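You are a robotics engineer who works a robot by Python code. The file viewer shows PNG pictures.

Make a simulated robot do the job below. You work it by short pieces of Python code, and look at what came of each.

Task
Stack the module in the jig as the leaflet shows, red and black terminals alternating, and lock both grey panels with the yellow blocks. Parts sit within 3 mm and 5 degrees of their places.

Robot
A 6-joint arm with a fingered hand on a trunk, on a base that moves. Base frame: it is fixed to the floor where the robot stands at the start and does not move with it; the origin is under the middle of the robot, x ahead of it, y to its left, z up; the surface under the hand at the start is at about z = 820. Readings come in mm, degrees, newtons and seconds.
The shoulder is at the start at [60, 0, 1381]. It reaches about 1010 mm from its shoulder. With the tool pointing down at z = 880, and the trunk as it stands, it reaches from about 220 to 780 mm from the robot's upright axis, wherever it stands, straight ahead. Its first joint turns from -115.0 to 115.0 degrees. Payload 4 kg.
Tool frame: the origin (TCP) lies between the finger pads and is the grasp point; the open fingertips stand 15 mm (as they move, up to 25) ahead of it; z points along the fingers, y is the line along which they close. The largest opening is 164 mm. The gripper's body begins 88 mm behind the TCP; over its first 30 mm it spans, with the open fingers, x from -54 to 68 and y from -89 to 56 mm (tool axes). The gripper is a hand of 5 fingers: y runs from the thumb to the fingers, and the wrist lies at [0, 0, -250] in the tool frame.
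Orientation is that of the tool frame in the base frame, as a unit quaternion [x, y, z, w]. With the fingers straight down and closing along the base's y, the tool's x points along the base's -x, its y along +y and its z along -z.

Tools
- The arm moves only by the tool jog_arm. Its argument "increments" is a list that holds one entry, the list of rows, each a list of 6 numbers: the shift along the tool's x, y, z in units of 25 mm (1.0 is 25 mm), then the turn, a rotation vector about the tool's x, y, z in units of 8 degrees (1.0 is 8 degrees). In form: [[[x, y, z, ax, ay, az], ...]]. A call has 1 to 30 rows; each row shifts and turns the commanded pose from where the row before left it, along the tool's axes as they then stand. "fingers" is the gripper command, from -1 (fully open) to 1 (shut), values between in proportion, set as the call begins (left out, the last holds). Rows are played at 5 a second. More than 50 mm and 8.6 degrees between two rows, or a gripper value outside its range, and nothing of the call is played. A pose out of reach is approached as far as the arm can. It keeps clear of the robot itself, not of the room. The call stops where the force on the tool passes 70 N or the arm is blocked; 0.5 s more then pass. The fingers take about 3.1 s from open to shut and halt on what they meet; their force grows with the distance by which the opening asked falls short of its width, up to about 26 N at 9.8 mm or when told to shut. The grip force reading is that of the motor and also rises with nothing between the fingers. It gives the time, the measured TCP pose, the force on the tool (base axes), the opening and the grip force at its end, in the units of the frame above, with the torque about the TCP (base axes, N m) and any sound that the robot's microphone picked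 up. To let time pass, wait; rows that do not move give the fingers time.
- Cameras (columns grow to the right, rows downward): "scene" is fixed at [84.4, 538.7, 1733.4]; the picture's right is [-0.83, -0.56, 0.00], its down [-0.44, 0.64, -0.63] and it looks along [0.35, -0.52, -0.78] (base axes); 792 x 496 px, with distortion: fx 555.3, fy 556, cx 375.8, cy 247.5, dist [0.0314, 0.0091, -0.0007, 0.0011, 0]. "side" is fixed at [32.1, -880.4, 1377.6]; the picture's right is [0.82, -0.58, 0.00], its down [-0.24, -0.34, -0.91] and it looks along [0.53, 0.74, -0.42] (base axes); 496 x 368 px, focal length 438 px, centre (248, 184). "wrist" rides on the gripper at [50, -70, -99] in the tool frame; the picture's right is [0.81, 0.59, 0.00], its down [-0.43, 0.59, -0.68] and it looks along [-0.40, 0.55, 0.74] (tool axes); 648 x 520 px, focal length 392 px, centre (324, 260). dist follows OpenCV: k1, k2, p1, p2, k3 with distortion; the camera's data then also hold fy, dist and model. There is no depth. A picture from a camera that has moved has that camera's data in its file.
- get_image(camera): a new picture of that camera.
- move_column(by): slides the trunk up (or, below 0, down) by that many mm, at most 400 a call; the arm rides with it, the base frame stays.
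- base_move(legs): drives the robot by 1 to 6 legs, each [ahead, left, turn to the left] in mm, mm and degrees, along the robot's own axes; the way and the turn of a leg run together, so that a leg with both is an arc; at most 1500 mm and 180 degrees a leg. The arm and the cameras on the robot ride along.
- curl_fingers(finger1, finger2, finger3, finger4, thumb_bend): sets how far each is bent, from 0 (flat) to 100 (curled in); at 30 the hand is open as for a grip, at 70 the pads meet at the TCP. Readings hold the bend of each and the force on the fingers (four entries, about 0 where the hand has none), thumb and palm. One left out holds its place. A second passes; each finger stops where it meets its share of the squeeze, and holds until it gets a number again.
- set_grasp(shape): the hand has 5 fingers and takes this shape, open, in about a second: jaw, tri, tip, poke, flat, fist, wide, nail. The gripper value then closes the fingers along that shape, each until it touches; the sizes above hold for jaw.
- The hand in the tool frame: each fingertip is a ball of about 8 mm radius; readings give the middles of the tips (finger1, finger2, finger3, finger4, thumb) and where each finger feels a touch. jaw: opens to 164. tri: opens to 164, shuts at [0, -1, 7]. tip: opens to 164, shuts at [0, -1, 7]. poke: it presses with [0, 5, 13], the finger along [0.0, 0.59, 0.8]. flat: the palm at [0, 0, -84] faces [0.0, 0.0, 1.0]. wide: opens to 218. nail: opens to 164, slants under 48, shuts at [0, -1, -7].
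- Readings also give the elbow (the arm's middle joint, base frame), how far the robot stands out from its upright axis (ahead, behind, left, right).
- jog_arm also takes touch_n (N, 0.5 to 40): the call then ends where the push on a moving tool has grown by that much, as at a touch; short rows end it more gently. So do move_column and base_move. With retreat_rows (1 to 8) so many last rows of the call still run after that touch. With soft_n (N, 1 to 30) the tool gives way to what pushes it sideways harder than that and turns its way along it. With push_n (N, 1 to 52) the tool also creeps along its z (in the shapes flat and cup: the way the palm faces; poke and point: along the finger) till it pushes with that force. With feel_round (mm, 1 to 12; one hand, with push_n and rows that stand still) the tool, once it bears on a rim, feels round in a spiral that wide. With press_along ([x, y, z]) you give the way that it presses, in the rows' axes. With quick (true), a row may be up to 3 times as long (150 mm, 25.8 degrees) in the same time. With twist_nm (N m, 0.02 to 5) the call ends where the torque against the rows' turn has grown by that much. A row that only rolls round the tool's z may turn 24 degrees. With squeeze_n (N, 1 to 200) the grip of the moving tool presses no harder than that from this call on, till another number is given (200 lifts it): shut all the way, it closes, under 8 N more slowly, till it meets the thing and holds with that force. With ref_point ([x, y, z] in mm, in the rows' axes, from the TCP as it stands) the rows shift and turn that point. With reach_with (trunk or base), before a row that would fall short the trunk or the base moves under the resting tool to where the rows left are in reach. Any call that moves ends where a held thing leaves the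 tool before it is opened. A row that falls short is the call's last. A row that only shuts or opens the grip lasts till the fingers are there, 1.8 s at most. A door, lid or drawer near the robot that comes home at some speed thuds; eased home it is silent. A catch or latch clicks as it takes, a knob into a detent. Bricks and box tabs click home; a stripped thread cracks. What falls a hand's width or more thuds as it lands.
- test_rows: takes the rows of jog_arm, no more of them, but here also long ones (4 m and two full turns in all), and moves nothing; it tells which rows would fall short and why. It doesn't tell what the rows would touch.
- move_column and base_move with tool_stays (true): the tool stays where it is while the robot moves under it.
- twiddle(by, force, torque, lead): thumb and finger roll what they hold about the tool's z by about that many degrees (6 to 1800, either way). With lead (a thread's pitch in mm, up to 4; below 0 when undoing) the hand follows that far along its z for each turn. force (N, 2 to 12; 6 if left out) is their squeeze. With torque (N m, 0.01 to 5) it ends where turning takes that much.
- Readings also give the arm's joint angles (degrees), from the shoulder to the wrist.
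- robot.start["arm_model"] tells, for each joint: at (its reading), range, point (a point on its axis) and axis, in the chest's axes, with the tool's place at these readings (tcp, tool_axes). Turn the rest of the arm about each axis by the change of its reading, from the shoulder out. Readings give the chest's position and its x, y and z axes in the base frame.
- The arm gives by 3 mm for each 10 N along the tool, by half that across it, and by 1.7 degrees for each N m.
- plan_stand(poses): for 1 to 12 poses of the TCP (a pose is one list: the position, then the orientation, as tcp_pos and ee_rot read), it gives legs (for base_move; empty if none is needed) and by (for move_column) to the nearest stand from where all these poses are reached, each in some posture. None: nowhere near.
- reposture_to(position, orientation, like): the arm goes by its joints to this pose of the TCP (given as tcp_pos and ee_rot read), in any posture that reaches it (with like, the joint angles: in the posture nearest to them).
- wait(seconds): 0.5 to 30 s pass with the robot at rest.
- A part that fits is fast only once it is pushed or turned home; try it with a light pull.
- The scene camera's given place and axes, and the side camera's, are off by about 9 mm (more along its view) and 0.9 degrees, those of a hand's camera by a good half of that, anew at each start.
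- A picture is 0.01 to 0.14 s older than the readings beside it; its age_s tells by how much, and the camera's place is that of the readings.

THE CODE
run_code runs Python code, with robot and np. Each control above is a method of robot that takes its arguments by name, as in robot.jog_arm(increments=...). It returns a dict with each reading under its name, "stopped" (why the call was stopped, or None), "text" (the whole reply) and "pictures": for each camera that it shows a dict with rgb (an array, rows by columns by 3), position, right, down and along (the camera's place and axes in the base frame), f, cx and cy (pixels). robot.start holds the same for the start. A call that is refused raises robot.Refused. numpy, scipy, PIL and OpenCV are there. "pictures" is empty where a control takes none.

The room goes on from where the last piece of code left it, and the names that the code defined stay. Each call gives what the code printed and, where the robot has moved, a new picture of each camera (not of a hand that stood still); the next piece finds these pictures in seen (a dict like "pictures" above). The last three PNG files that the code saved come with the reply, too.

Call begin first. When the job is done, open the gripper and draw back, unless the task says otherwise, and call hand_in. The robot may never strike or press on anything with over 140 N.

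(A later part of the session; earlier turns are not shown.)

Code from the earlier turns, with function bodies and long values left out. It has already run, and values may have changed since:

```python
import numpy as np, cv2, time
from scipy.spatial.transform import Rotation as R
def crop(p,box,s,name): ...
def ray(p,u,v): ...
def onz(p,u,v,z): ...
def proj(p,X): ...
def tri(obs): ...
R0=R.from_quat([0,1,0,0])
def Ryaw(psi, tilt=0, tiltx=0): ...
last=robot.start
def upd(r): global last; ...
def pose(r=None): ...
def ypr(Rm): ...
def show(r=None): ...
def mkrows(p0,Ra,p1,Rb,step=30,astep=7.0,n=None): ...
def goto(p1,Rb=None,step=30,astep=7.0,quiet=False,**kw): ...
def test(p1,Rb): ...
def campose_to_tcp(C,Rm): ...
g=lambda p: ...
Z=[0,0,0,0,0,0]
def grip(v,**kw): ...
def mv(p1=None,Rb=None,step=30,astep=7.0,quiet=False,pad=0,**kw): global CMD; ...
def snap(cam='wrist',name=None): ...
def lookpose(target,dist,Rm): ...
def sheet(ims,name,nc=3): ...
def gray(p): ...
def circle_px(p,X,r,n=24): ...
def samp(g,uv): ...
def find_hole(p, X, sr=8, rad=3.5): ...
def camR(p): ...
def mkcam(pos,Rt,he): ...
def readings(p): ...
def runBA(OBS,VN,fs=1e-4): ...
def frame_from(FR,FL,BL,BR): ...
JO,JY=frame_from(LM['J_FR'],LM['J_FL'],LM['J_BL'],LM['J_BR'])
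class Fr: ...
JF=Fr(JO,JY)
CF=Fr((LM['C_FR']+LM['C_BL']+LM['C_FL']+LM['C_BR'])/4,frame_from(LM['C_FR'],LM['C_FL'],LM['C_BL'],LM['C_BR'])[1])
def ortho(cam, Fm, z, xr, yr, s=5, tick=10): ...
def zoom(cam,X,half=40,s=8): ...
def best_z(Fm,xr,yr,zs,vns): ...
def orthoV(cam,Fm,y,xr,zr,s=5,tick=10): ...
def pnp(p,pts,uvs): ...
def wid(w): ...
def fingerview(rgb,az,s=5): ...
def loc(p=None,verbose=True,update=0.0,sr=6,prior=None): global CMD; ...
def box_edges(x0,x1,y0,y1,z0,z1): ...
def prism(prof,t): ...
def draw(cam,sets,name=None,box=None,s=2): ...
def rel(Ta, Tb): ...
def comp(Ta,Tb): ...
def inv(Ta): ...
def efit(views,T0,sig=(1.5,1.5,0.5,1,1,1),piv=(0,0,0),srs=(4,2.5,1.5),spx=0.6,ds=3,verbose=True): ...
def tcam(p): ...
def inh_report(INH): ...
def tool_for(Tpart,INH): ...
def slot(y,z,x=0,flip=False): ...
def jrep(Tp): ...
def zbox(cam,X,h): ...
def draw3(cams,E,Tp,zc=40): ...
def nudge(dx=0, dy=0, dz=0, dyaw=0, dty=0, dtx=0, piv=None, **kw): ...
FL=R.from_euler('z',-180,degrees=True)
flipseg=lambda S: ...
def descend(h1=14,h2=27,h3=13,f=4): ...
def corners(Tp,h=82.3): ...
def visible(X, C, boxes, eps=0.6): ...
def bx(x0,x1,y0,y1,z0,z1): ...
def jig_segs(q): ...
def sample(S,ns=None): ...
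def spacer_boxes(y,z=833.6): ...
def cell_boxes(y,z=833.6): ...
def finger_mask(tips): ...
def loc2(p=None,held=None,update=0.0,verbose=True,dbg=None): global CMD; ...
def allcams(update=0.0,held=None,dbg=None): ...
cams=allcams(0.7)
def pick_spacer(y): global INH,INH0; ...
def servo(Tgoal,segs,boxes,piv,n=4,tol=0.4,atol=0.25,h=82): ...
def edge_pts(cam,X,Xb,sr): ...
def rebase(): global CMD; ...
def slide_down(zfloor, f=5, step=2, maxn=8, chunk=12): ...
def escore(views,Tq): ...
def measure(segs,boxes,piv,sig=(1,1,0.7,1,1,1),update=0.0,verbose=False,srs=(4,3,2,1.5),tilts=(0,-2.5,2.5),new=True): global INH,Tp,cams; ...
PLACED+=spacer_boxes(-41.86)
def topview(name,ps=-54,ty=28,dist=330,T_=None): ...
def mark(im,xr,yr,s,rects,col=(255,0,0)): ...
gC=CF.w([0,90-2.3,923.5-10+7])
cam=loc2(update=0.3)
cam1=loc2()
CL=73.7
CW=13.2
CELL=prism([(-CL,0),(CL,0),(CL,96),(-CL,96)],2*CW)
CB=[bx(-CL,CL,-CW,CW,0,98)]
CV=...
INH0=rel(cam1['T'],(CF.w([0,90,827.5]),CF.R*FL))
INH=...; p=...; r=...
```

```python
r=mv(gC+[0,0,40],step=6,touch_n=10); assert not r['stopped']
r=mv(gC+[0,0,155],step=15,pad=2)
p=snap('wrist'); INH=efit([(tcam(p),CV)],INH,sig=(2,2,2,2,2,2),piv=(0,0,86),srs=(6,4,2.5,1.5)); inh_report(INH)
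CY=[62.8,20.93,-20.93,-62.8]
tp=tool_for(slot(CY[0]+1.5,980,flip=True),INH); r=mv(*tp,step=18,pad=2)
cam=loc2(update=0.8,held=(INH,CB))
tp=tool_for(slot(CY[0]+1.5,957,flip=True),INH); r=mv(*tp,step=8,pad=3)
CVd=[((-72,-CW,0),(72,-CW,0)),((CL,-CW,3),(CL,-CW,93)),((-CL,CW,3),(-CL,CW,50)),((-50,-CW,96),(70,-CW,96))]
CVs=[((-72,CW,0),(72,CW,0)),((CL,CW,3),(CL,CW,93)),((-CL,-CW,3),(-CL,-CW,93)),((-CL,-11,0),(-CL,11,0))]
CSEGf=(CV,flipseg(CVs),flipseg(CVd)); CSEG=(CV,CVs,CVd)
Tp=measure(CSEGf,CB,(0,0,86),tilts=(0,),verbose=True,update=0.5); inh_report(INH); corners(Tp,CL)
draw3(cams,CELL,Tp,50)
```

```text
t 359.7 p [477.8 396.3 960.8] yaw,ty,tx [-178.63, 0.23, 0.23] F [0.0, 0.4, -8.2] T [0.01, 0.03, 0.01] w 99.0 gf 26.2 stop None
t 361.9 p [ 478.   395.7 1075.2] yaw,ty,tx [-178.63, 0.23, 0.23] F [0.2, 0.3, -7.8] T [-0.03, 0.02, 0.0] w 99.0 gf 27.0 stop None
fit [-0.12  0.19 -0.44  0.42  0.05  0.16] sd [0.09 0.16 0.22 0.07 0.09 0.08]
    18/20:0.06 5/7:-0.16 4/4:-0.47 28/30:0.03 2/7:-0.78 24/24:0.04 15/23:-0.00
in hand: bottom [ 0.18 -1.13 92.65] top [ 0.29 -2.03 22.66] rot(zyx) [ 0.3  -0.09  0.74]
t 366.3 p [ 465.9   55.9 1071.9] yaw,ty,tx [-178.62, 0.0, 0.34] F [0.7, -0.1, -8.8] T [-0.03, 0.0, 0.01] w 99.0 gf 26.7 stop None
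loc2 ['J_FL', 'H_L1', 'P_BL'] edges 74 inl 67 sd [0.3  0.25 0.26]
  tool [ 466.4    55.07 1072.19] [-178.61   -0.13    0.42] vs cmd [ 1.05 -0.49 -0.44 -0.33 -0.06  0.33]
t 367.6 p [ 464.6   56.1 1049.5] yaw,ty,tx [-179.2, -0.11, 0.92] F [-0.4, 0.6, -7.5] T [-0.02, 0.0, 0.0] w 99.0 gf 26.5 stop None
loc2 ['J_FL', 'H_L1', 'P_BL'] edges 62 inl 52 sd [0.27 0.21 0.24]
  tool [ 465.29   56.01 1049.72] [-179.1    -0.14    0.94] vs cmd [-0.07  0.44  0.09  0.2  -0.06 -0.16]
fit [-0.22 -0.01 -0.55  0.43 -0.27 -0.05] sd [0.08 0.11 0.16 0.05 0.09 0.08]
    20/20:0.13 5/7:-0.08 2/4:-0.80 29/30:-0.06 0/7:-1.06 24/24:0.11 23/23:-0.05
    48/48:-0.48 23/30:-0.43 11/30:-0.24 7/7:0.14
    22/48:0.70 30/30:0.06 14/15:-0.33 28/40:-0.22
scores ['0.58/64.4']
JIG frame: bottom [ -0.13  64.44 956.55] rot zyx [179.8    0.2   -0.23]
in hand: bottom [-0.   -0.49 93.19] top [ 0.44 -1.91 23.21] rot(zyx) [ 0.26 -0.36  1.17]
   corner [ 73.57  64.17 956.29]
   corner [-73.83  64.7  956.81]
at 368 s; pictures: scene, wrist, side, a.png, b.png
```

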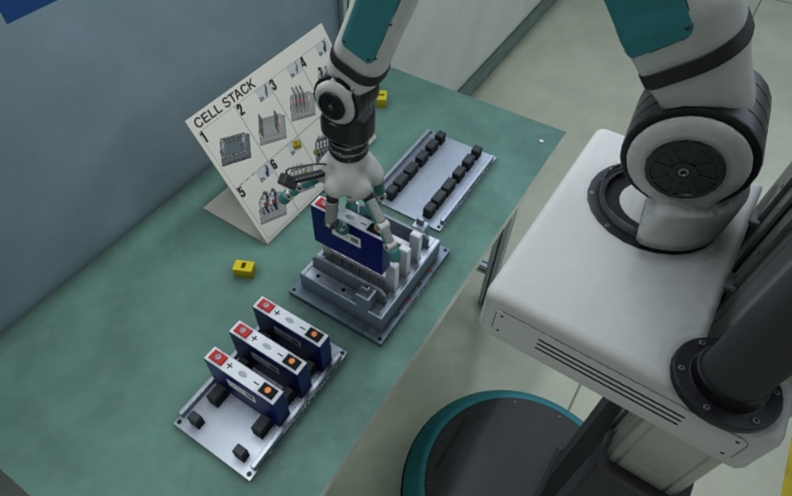

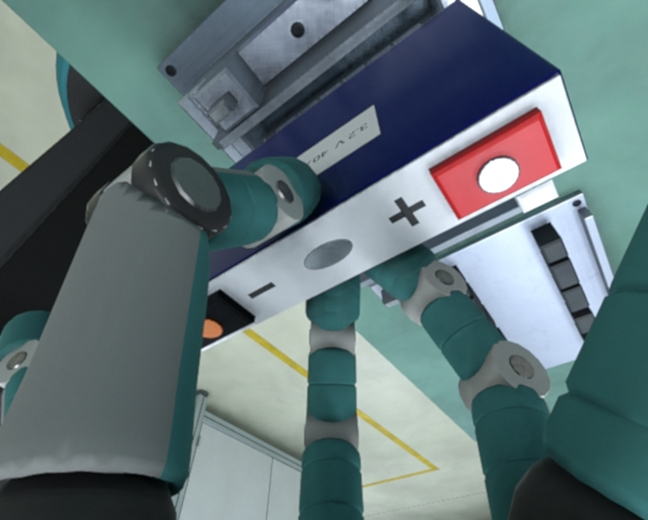

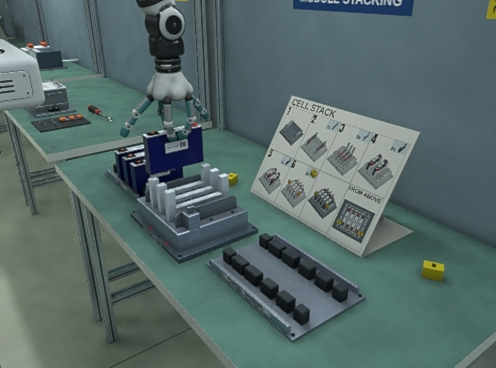

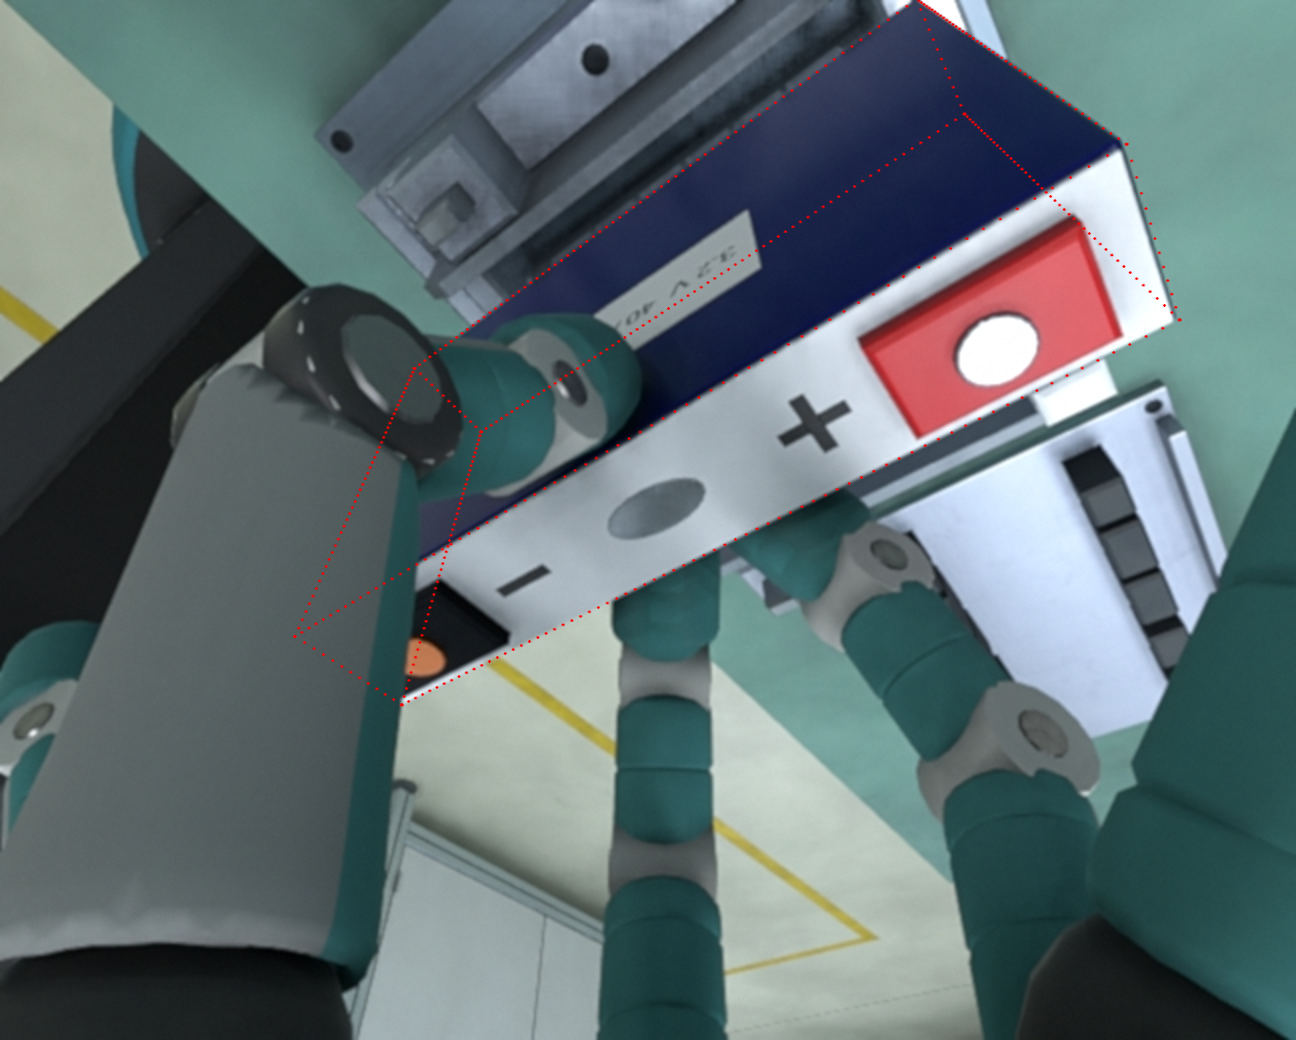

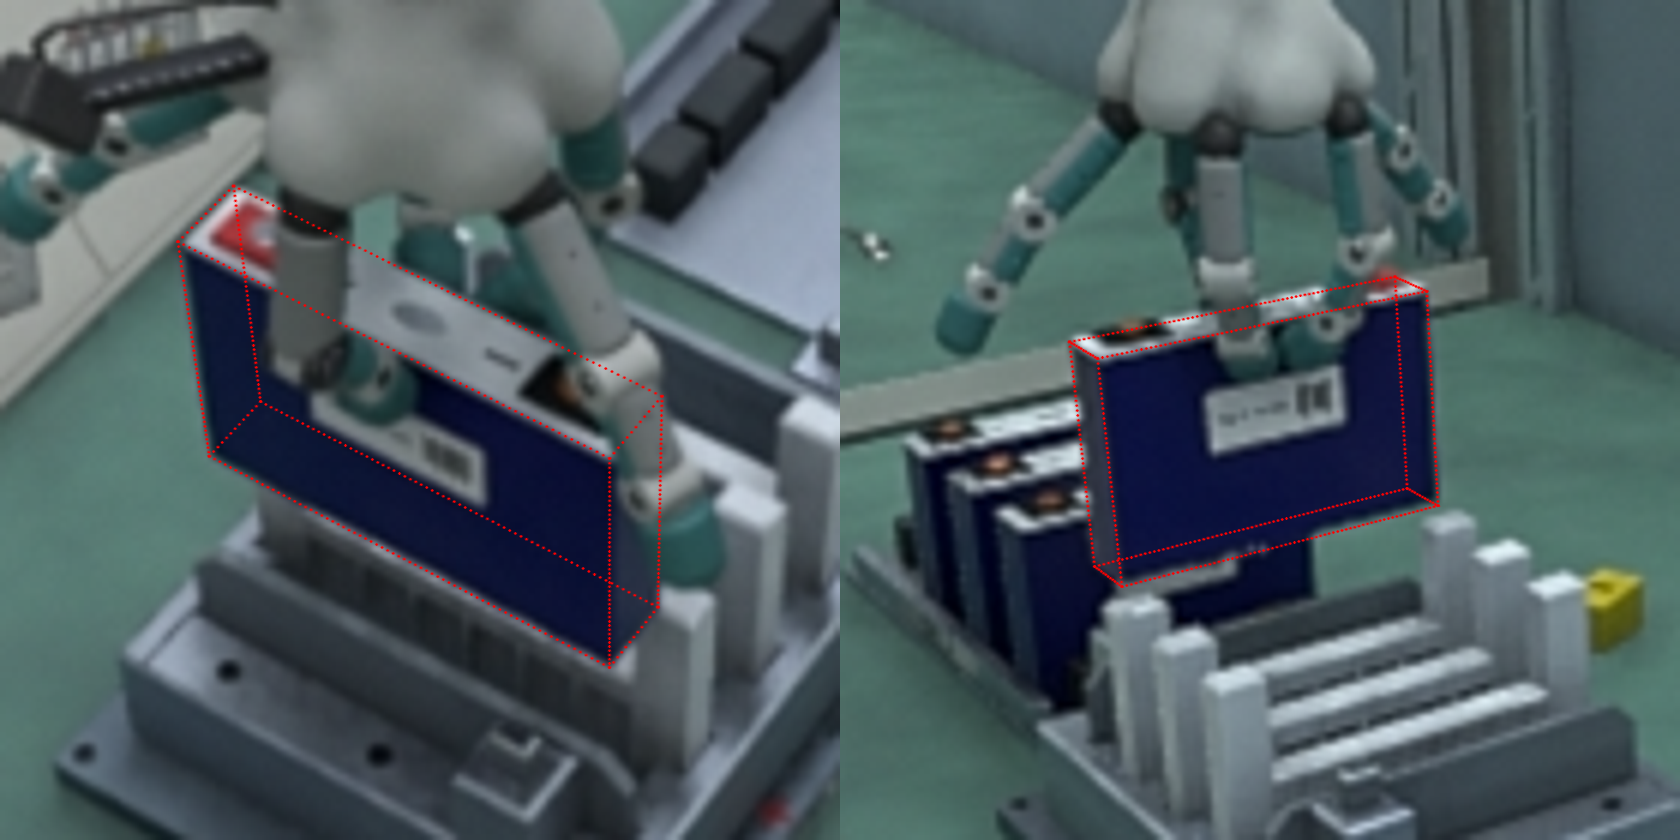

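```python
def measure(segs,boxes,piv,sig=(1,1,0.7,1,1,1),update=0.0,verbose=False,srs=(4,3,2,1.5),tilts=None,new=True):
    global INH,cams,Tp
    tilts=tilts or TILTS
    if new: cams=allcams(update,held=(INH,boxes))
    V=[(c,s) for c,s in zip(cams,segs) if s]; T0=comp(cams[0]['T'],INH); pv=np.array(piv,float); out=[]
    for t in tilts:
        dR=R.from_euler('x',t,degrees=True)
        Tq=efit(V,comp(T0,(pv-dR.apply(pv),dR)),sig=sig,piv=piv,srs=srs,verbose=verbose)
        out.append((escore(V,Tq),Tq))
    print('scores',['%.2f/%.1f'%(s,JF.l(t[0])[1]) for s,t in out])
    Tp=max(out,key=lambda o:o[0]-(0.0 if o is out[0] else 0.02))[1]; jrep(Tp)
    INH=rel(cams[0]['T'],Tp)
    return Tp
TILTS=(0,)
r=nudge(0,-0.6,-40,dyaw=0.2,dty=-0.15,step=5,pad=2,touch_n=5); print(r.get('mean force'))
CW1=(CV,None,None)
ok=servo(slot(62.6,915,flip=True),CW1,CB,(0,0,86),n=4,tol=0.45,atol=0.3); print(ok); corners(Tp,CL); print(last['mean force'])
if ok:
    r=nudge(dz=-10,step=2,pad=3,touch_n=5); print(r.get('mean force'))
    if not r['stopped']:
        r=nudge(dz=-24,step=4,pad=3,touch_n=5); print(r.get('mean force'))
    Tp=measure(CW1,CB,(0,0,86)); corners(Tp,CL); inh_report(INH)
draw3(cams,CELL,Tp,50)
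```

```text
t 370.0 p [ 464.2   56.  1009.6] yaw,ty,tx [-179.2, -0.11, 0.92] F [0.4, 0.2, -7.6] T [-0.01, -0.01, -0.04] w 99.0 gf 26.9 stop None
[0.19, 0.25, -8.64]
loc2 ['J_FL', 'H_L1', 'P_BL'] edges 72 inl 57 sd [0.21 0.16 0.2 ]
  tool [ 465.1    56.45 1009.97] [-179.08   -0.1     0.94] vs cmd [-0.24  1.26  0.29  0.1   0.16 -0.26]
scores ['0.77/64.9']
JIG frame: bottom [ -0.53  64.92 916.66] rot zyx [179.81   0.35  -0.18]
loc2 ['J_FL', 'H_L1', 'P_BL'] edges 67 inl 54 sd [0.21 0.16 0.2 ]
  tool [ 465.25   53.91 1008.54] [-178.57   -0.5     1.15] vs cmd [-0.11  1.25  0.53  0.17  0.11  0.06]
scores ['0.76/62.7']
JIG frame: bottom [  0.66  62.71 915.24] rot zyx [-179.67   -0.37    0.03]
loc2 ['J_FL', 'H_L1', 'P_BL'] edges 67 inl 55 sd [0.21 0.16 0.2 ]
  tool [ 465.46   53.64 1008.3 ] [-179.08   -0.4     1.03] vs cmd [ 0.17  1.03  0.53  0.07 -0.08 -0.19]
scores ['0.76/62.2']
JIG frame: bottom [  0.53  62.22 914.9 ] rot zyx [179.81  -0.1   -0.07]
loc2 ['J_FL', 'H_L1', 'P_BL'] edges 68 inl 53 sd [0.21 0.16 0.21]
  tool [ 465.96   53.62 1007.95] [-179.07   -0.38    1.03] vs cmd [ 0.96  0.77  0.08  0.04 -0.15 -0.33]
scores ['0.77/62.2']
JIG frame: bottom [  0.98  62.21 914.55] rot zyx [179.85  -0.09  -0.06]
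False
   corner [ 74.68  62.02 914.66]
   corner [-72.71  62.39 914.44]
[-0.42, 0.46, -8.2]
at 375 s; pictures: scene, wrist, side, a.png, b.png
```

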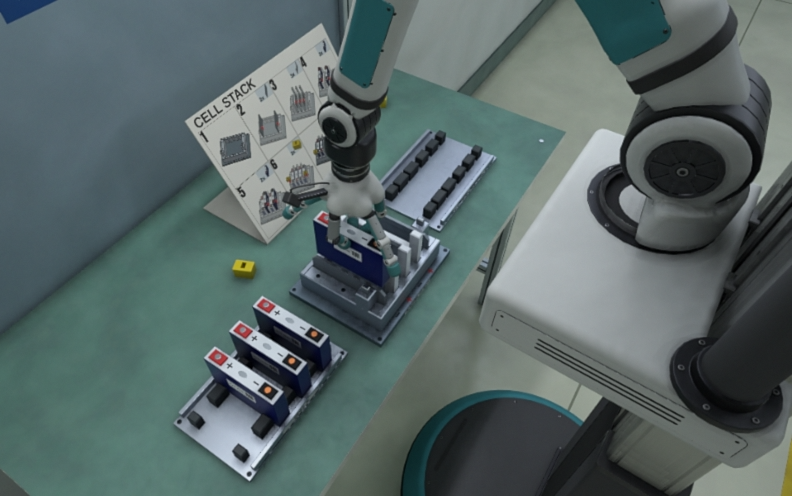

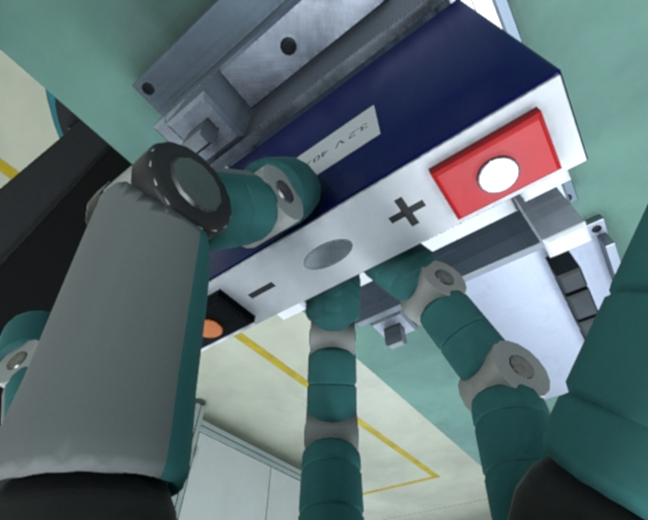

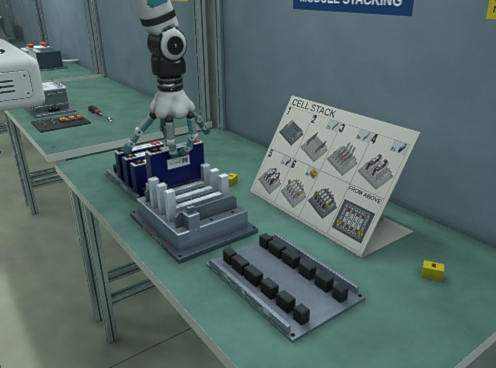

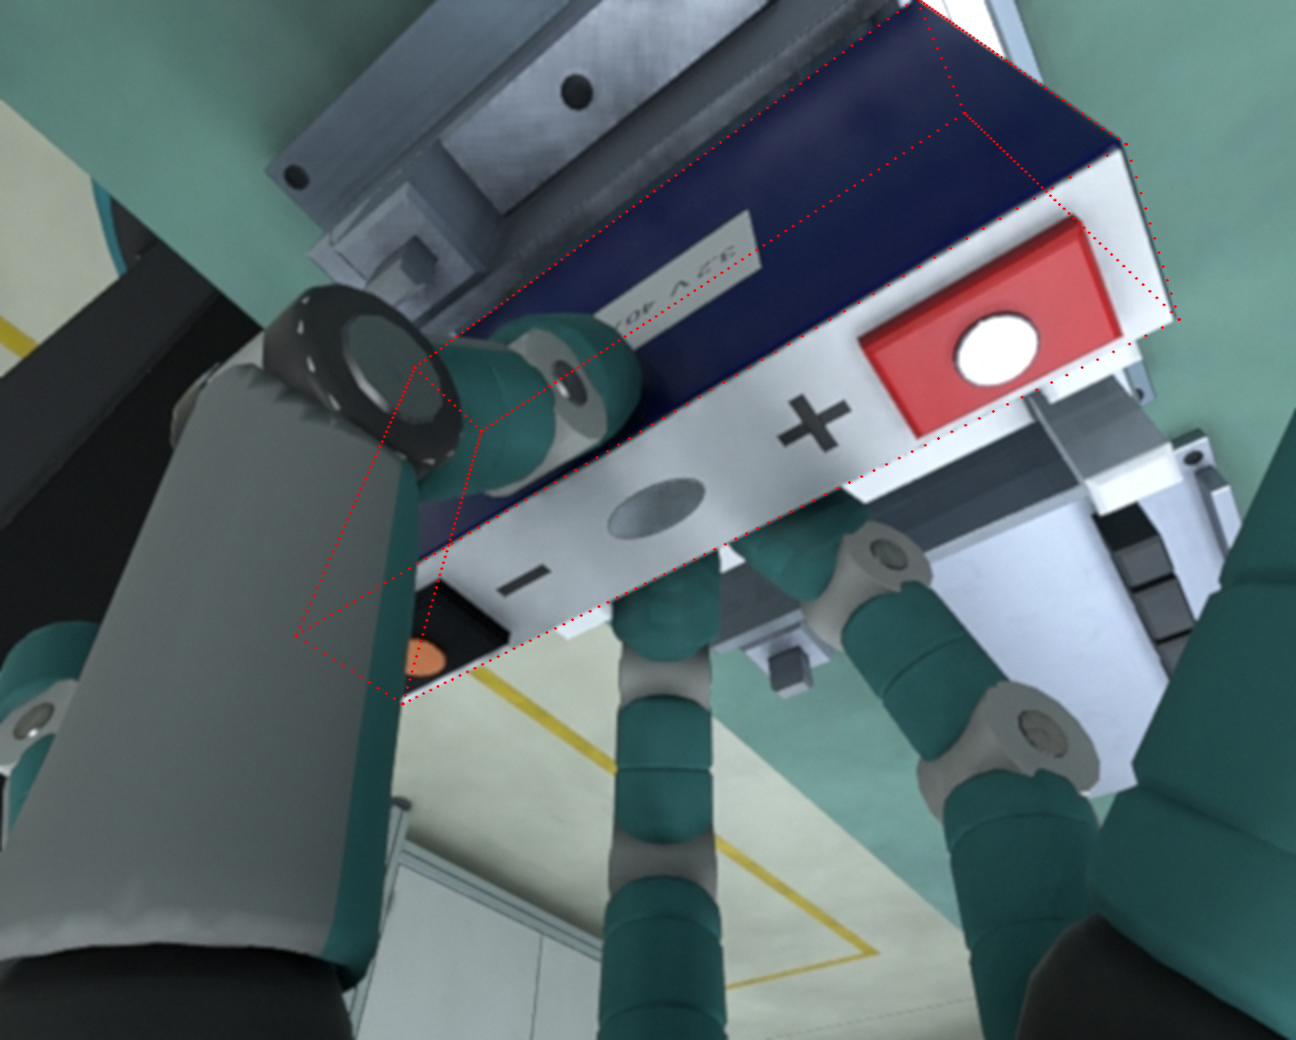

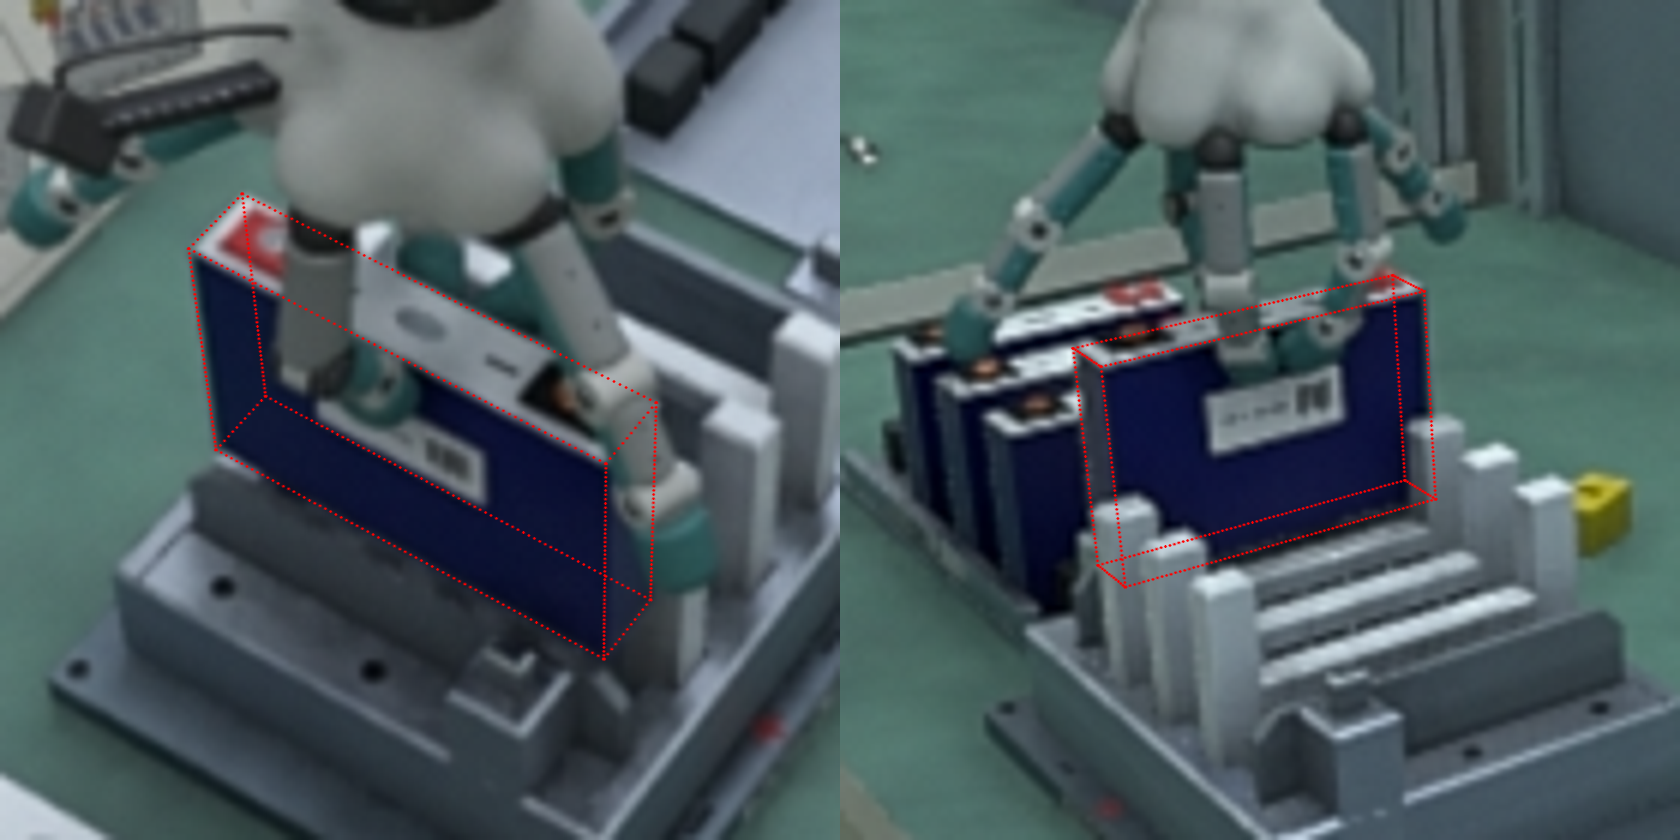

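```python
r=nudge(-0.5,0.1,-10,step=2,pad=3,touch_n=5); print(r.get('mean force'))
if not r['stopped']:
    r=nudge(-0.4,0,-23.5,step=4,pad=3,touch_n=5); print(r.get('mean force'))
Tp=measure(CW1,CB,(0,0,86)); corners(Tp,CL); inh_report(INH)
```

```text
t 376.5 p [463.6  55.1 998.4] yaw,ty,tx [-179.08, -0.45, 1.03] F [0.2, 0.3, -6.9] T [0.0, 0.02, 0.01] w 99.0 gf 27.0 stop None
[-0.04, -0.25, -7.68]
t 378.5 p [463.4  54.4 976.1] yaw,ty,tx [-179.08, -0.45, 1.03] F [0.3, 0.0, -7.9] T [-0.04, 0.0, -0.01] w 99.0 gf 27.2 stop None
[0.1, -0.17, -7.34]
loc2 ['J_FL', 'H_L1'] edges 66 inl 56 sd [0.17 0.19 0.25]
  tool [464.56  54.01 975.14] [-179.03   -0.42    1.  ] vs cmd [ 0.46  1.09  0.77  0.01 -0.19 -0.29]
scores ['0.72/60.6']
JIG frame: bottom [  0.65  60.64 880.97] rot zyx [-179.9    -0.63   -0.95]
   corner [ 74.35  60.78 881.79]
   corner [-73.04  60.5  880.16]
in hand: bottom [ 1.1   1.43 94.16] top [ 0.86 -0.93 24.2 ] rot(zyx) [0.51 0.2  1.94]
at 379 s; pictures: scene, wrist, side
```

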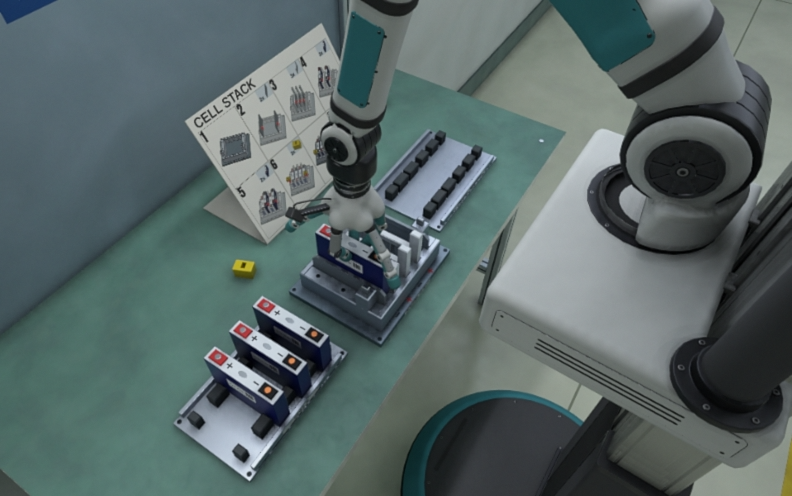

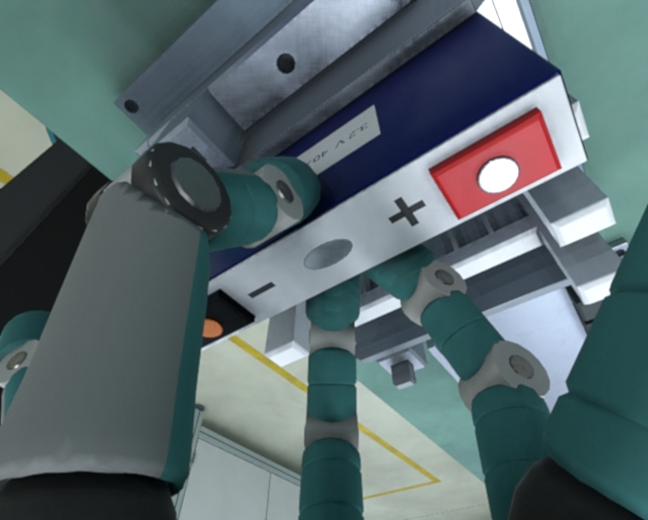

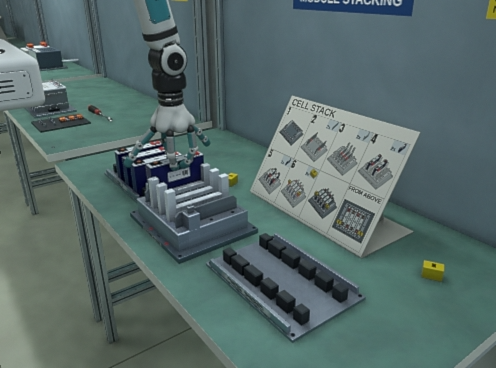

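```python
CVt=CV[:5]+[((-CL,-CW,45),(-CL,-CW,93))]
CW2=(CVt,None,None)
INH=(np.array([0.0,-0.49,93.19]),R0.inv()*R.from_euler('zyx',[0.26,-0.36,1.17],degrees=True))
Tp=measure(CW2,CB,(0,0,86),sig=(0.7,0.5,0.3,0.5,0.4,0.7),srs=(2.5,1.5)); corners(Tp,CL); inh_report(INH)
r=nudge(dz=-9,step=1.5,pad=3,touch_n=5); print(r.get('mean force'))
Tp=measure(CW2,CB,(0,0,86),sig=(0.7,0.5,0.5,0.5,1,0.7),srs=(4,2.5,1.5)); corners(Tp,CL); inh_report(INH)
```

```text
loc2 ['J_FL', 'H_L1'] edges 65 inl 60 sd [0.17 0.19 0.24]
  tool [464.56  54.02 975.14] [-179.02   -0.43    1.  ] vs cmd [ 0.46  1.1   0.77  0.01 -0.19 -0.29]
scores ['0.79/63.1']
JIG frame: bottom [ -0.4   63.11 882.01] rot zyx [179.85  -0.16   0.1 ]
   corner [ 73.3   62.92 882.21]
   corner [-74.1   63.31 881.81]
in hand: bottom [ 0.03 -1.04 93.17] top [ 0.38 -2.14 23.18] rot(zyx) [ 0.24 -0.29  0.89]
t 380.5 p [464.1  54.1 965.7] yaw,ty,tx [-179.08, -0.45, 1.03] F [-0.8, 0.6, -7.3] T [-0.06, -0.02, 0.02] w 99.0 gf 27.1 stop None
[0.15, -0.17, -7.46]
loc2 ['J_FL', 'H_L1'] edges 71 inl 50 sd [0.15 0.17 0.24]
  tool [464.7   54.32 965.84] [-178.96   -0.42    1.06] vs cmd [ 0.6   1.4   0.47  0.07 -0.19 -0.22]
scores ['0.79/63.8']
JIG frame: bottom [ -0.6   63.8  872.82] rot zyx [179.94   0.01   0.25]
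   corner [ 73.1   63.71 872.81]
   corner [-74.3   63.88 872.83]
in hand: bottom [-0.3  -1.33 93.06] top [ 0.25 -2.31 23.07] rot(zyx) [ 0.26 -0.45  0.8 ]
at 381 s; pictures: scene, wrist, side
```

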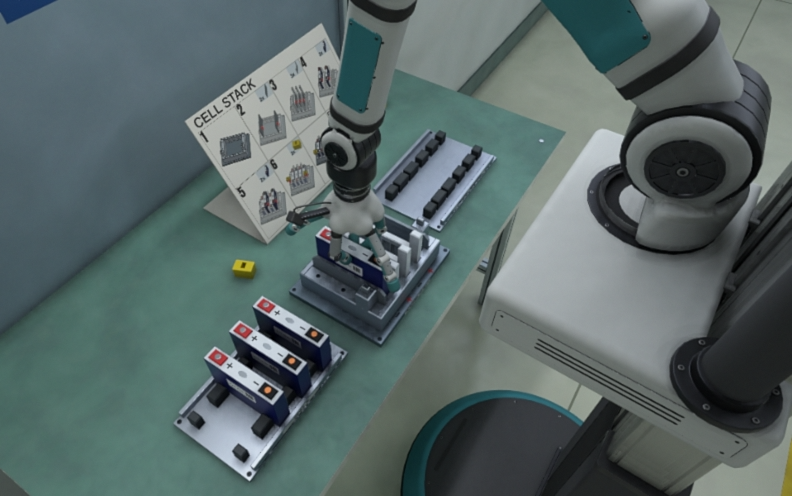

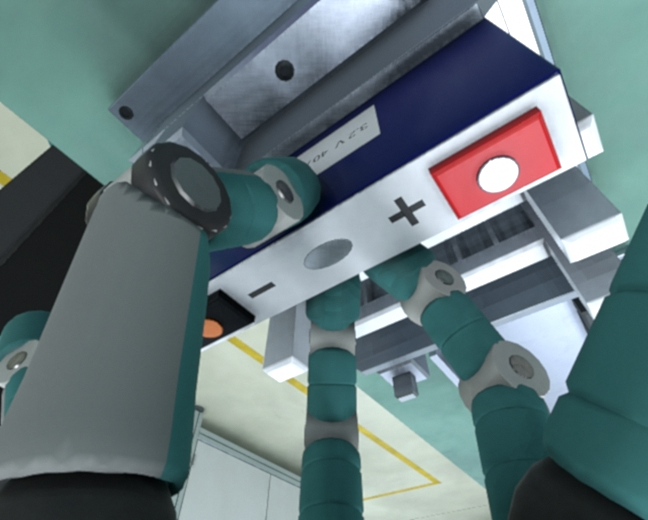

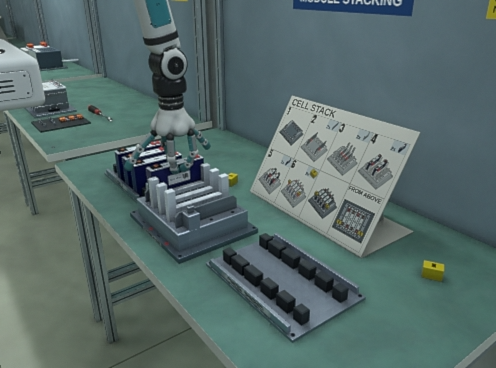

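```python
r=slide_down(926.6,f=5)
print(last['touch'],last['finger forces'])
r=upd(robot.jog_arm(increments=[[Z]*3])); print(r['mean force'])
Tp=measure(CW2,CB,(0,0,86),sig=(0.7,0.5,0.5,0.5,1,0.7),srs=(4,2.5,1.5)); corners(Tp,CL); inh_report(INH)
```

```text
z 954.4 F [ 0.16  0.15 -7.33] 
z 942.2 F [ 0.19 -0.13 -7.85] 
z 930.1 F [ 0.71 -0.13 -7.54] 
z 927.3 F [ 0.66 -0.71 -7.24] stop
[None, [10.1, 11.4, 6.2], [-10.2, 11.5, 5.7], None, [0.4, -16.9, 7.1]] [0.1, 13.9, 13.1, 0.0, 26.9, 0.1]
[1.62, 0.15, -7.14]
loc2 ['J_FL', 'H_L1'] edges 89 inl 77 sd [0.11 0.11 0.17]
  tool [464.7   55.16 928.53] [-179.03   -0.48    0.97] vs cmd [ 0.8  -0.44  1.23 -0.06 -0.03  0.05]
scores ['0.76/64.4']
JIG frame: bottom [ -0.47  64.38 835.58] rot zyx [-179.97   -0.11   -0.18]
   corner [ 73.23  64.42 835.72]
   corner [-74.17  64.35 835.43]
in hand: bottom [-0.29 -1.23 92.99] top [ 0.17 -2.63 23.  ] rot(zyx) [ 0.43 -0.38  1.15]
at 390 s; pictures: scene, wrist, side
```

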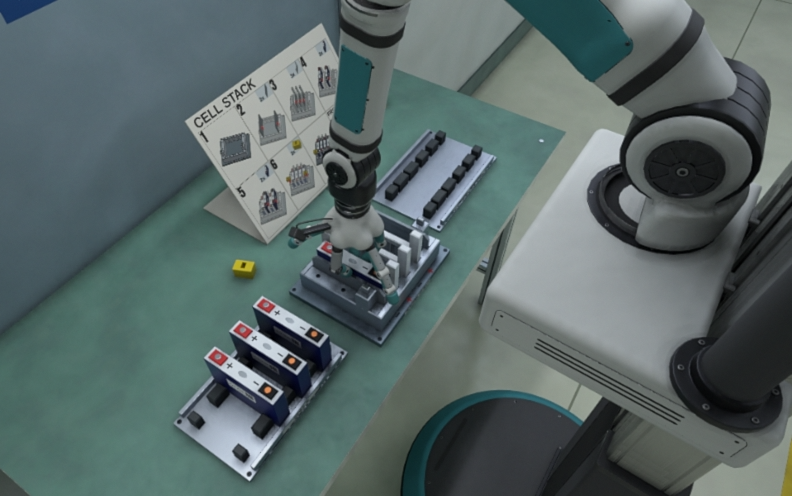

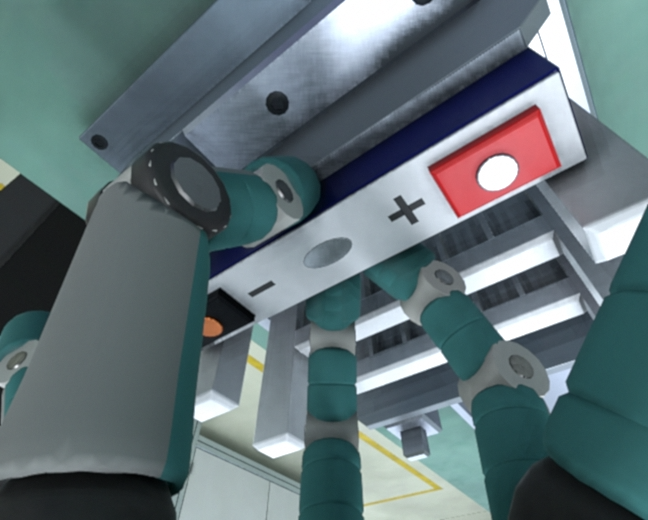

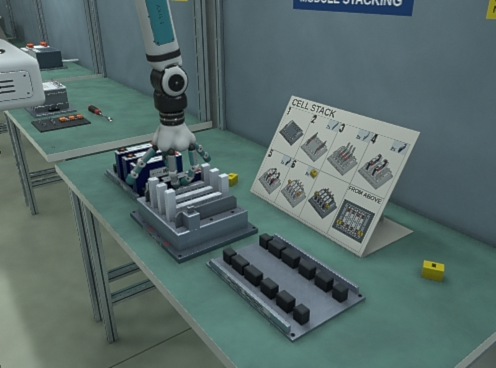

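```python
rebase()
r=nudge(0.2,-0.4,-3,step=1,pad=3); print(r['mean force'],r['touch'])
if r['mean force'][2]<-2.5:
    r=nudge(0,0,-1.5,step=1,pad=3); print(r['mean force'],r['touch'])
r=grip(wid(36)); r=upd(robot.jog_arm(increments=[[Z]*2])); print(r['width'],r['bend'],r['touch'],r['mean force'])
r=nudge(dz=22,step=5,touch_n=6)
r=mv(JF.w([0,60,1010]),Ryaw(JY-180),step=15,pad=1)
PLACED+=cell_boxes(62.7)
cams=allcams(0.7)
Tq=efit([(cams[0],CV[:5]+[((-CL,-CW,80),(-CL,-CW,93))])],slot(62.7,833.6,flip=True),sig=(1,1,2,1,1,0.3),piv=(0,0,0)); jrep(Tq)
draw3(cams,CELL,slot(62.7,833.6),60)
```

```text
t 391.2 p [464.7  54.9 926.2] yaw,ty,tx [-179.08, -0.22, 1.26] F [-2.2, -0.3, -2.0] T [0.08, 0.03, 0.02] w 99.0 gf 29.9 stop None
[-1.27, 0.06, -1.58] [None, [10.0, 11.2, 5.8], [-9.6, 10.8, 4.8], None, [0.3, -17.0, 7.6]]
36.2 [0.0, 62.0, 63.0, 10.0, 61.0] [None, None, None, None, [0.0, -20.0, 11.8]] [0.12, 0.64, 0.45]
t 394.8 p [462.9  55.1 947.3] yaw,ty,tx [-179.08, -0.34, 1.03] F [-0.3, -0.6, -0.3] T [-0.03, -0.03, 0.0] w 37.5 gf 0.1 stop None
t 396.4 p [ 466.2   54.6 1009.1] yaw,ty,tx [-178.51, 0.23, 0.23] F [0.1, -0.3, -0.5] T [-0.03, -0.05, 0.0] w 37.5 gf 0.1 stop None
loc2 ['J_FL', 'H_L1', 'P_BL'] edges 131 inl 109 sd [0.2  0.16 0.17]
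  tool [ 465.57   54.05 1009.51] [-178.42    0.11    0.19] vs cmd [-0.17  0.46 -0.49  0.19  0.11  0.22]
fit [ 0.16 -0.28 -2.82 -0.21  0.2   0.03] sd [0.66 0.87 0.7  0.43 0.43 0.17]
    20/20:0.03 2/7:0.13 4/4:0.09 19/30:-0.06 7/7:-0.00 0/4:9.00
JIG frame: bottom [ -0.16  62.98 830.78] rot zyx [-179.97   -0.2     0.21]
at 396 s; pictures: scene, wrist, side, a.png, b.png
```

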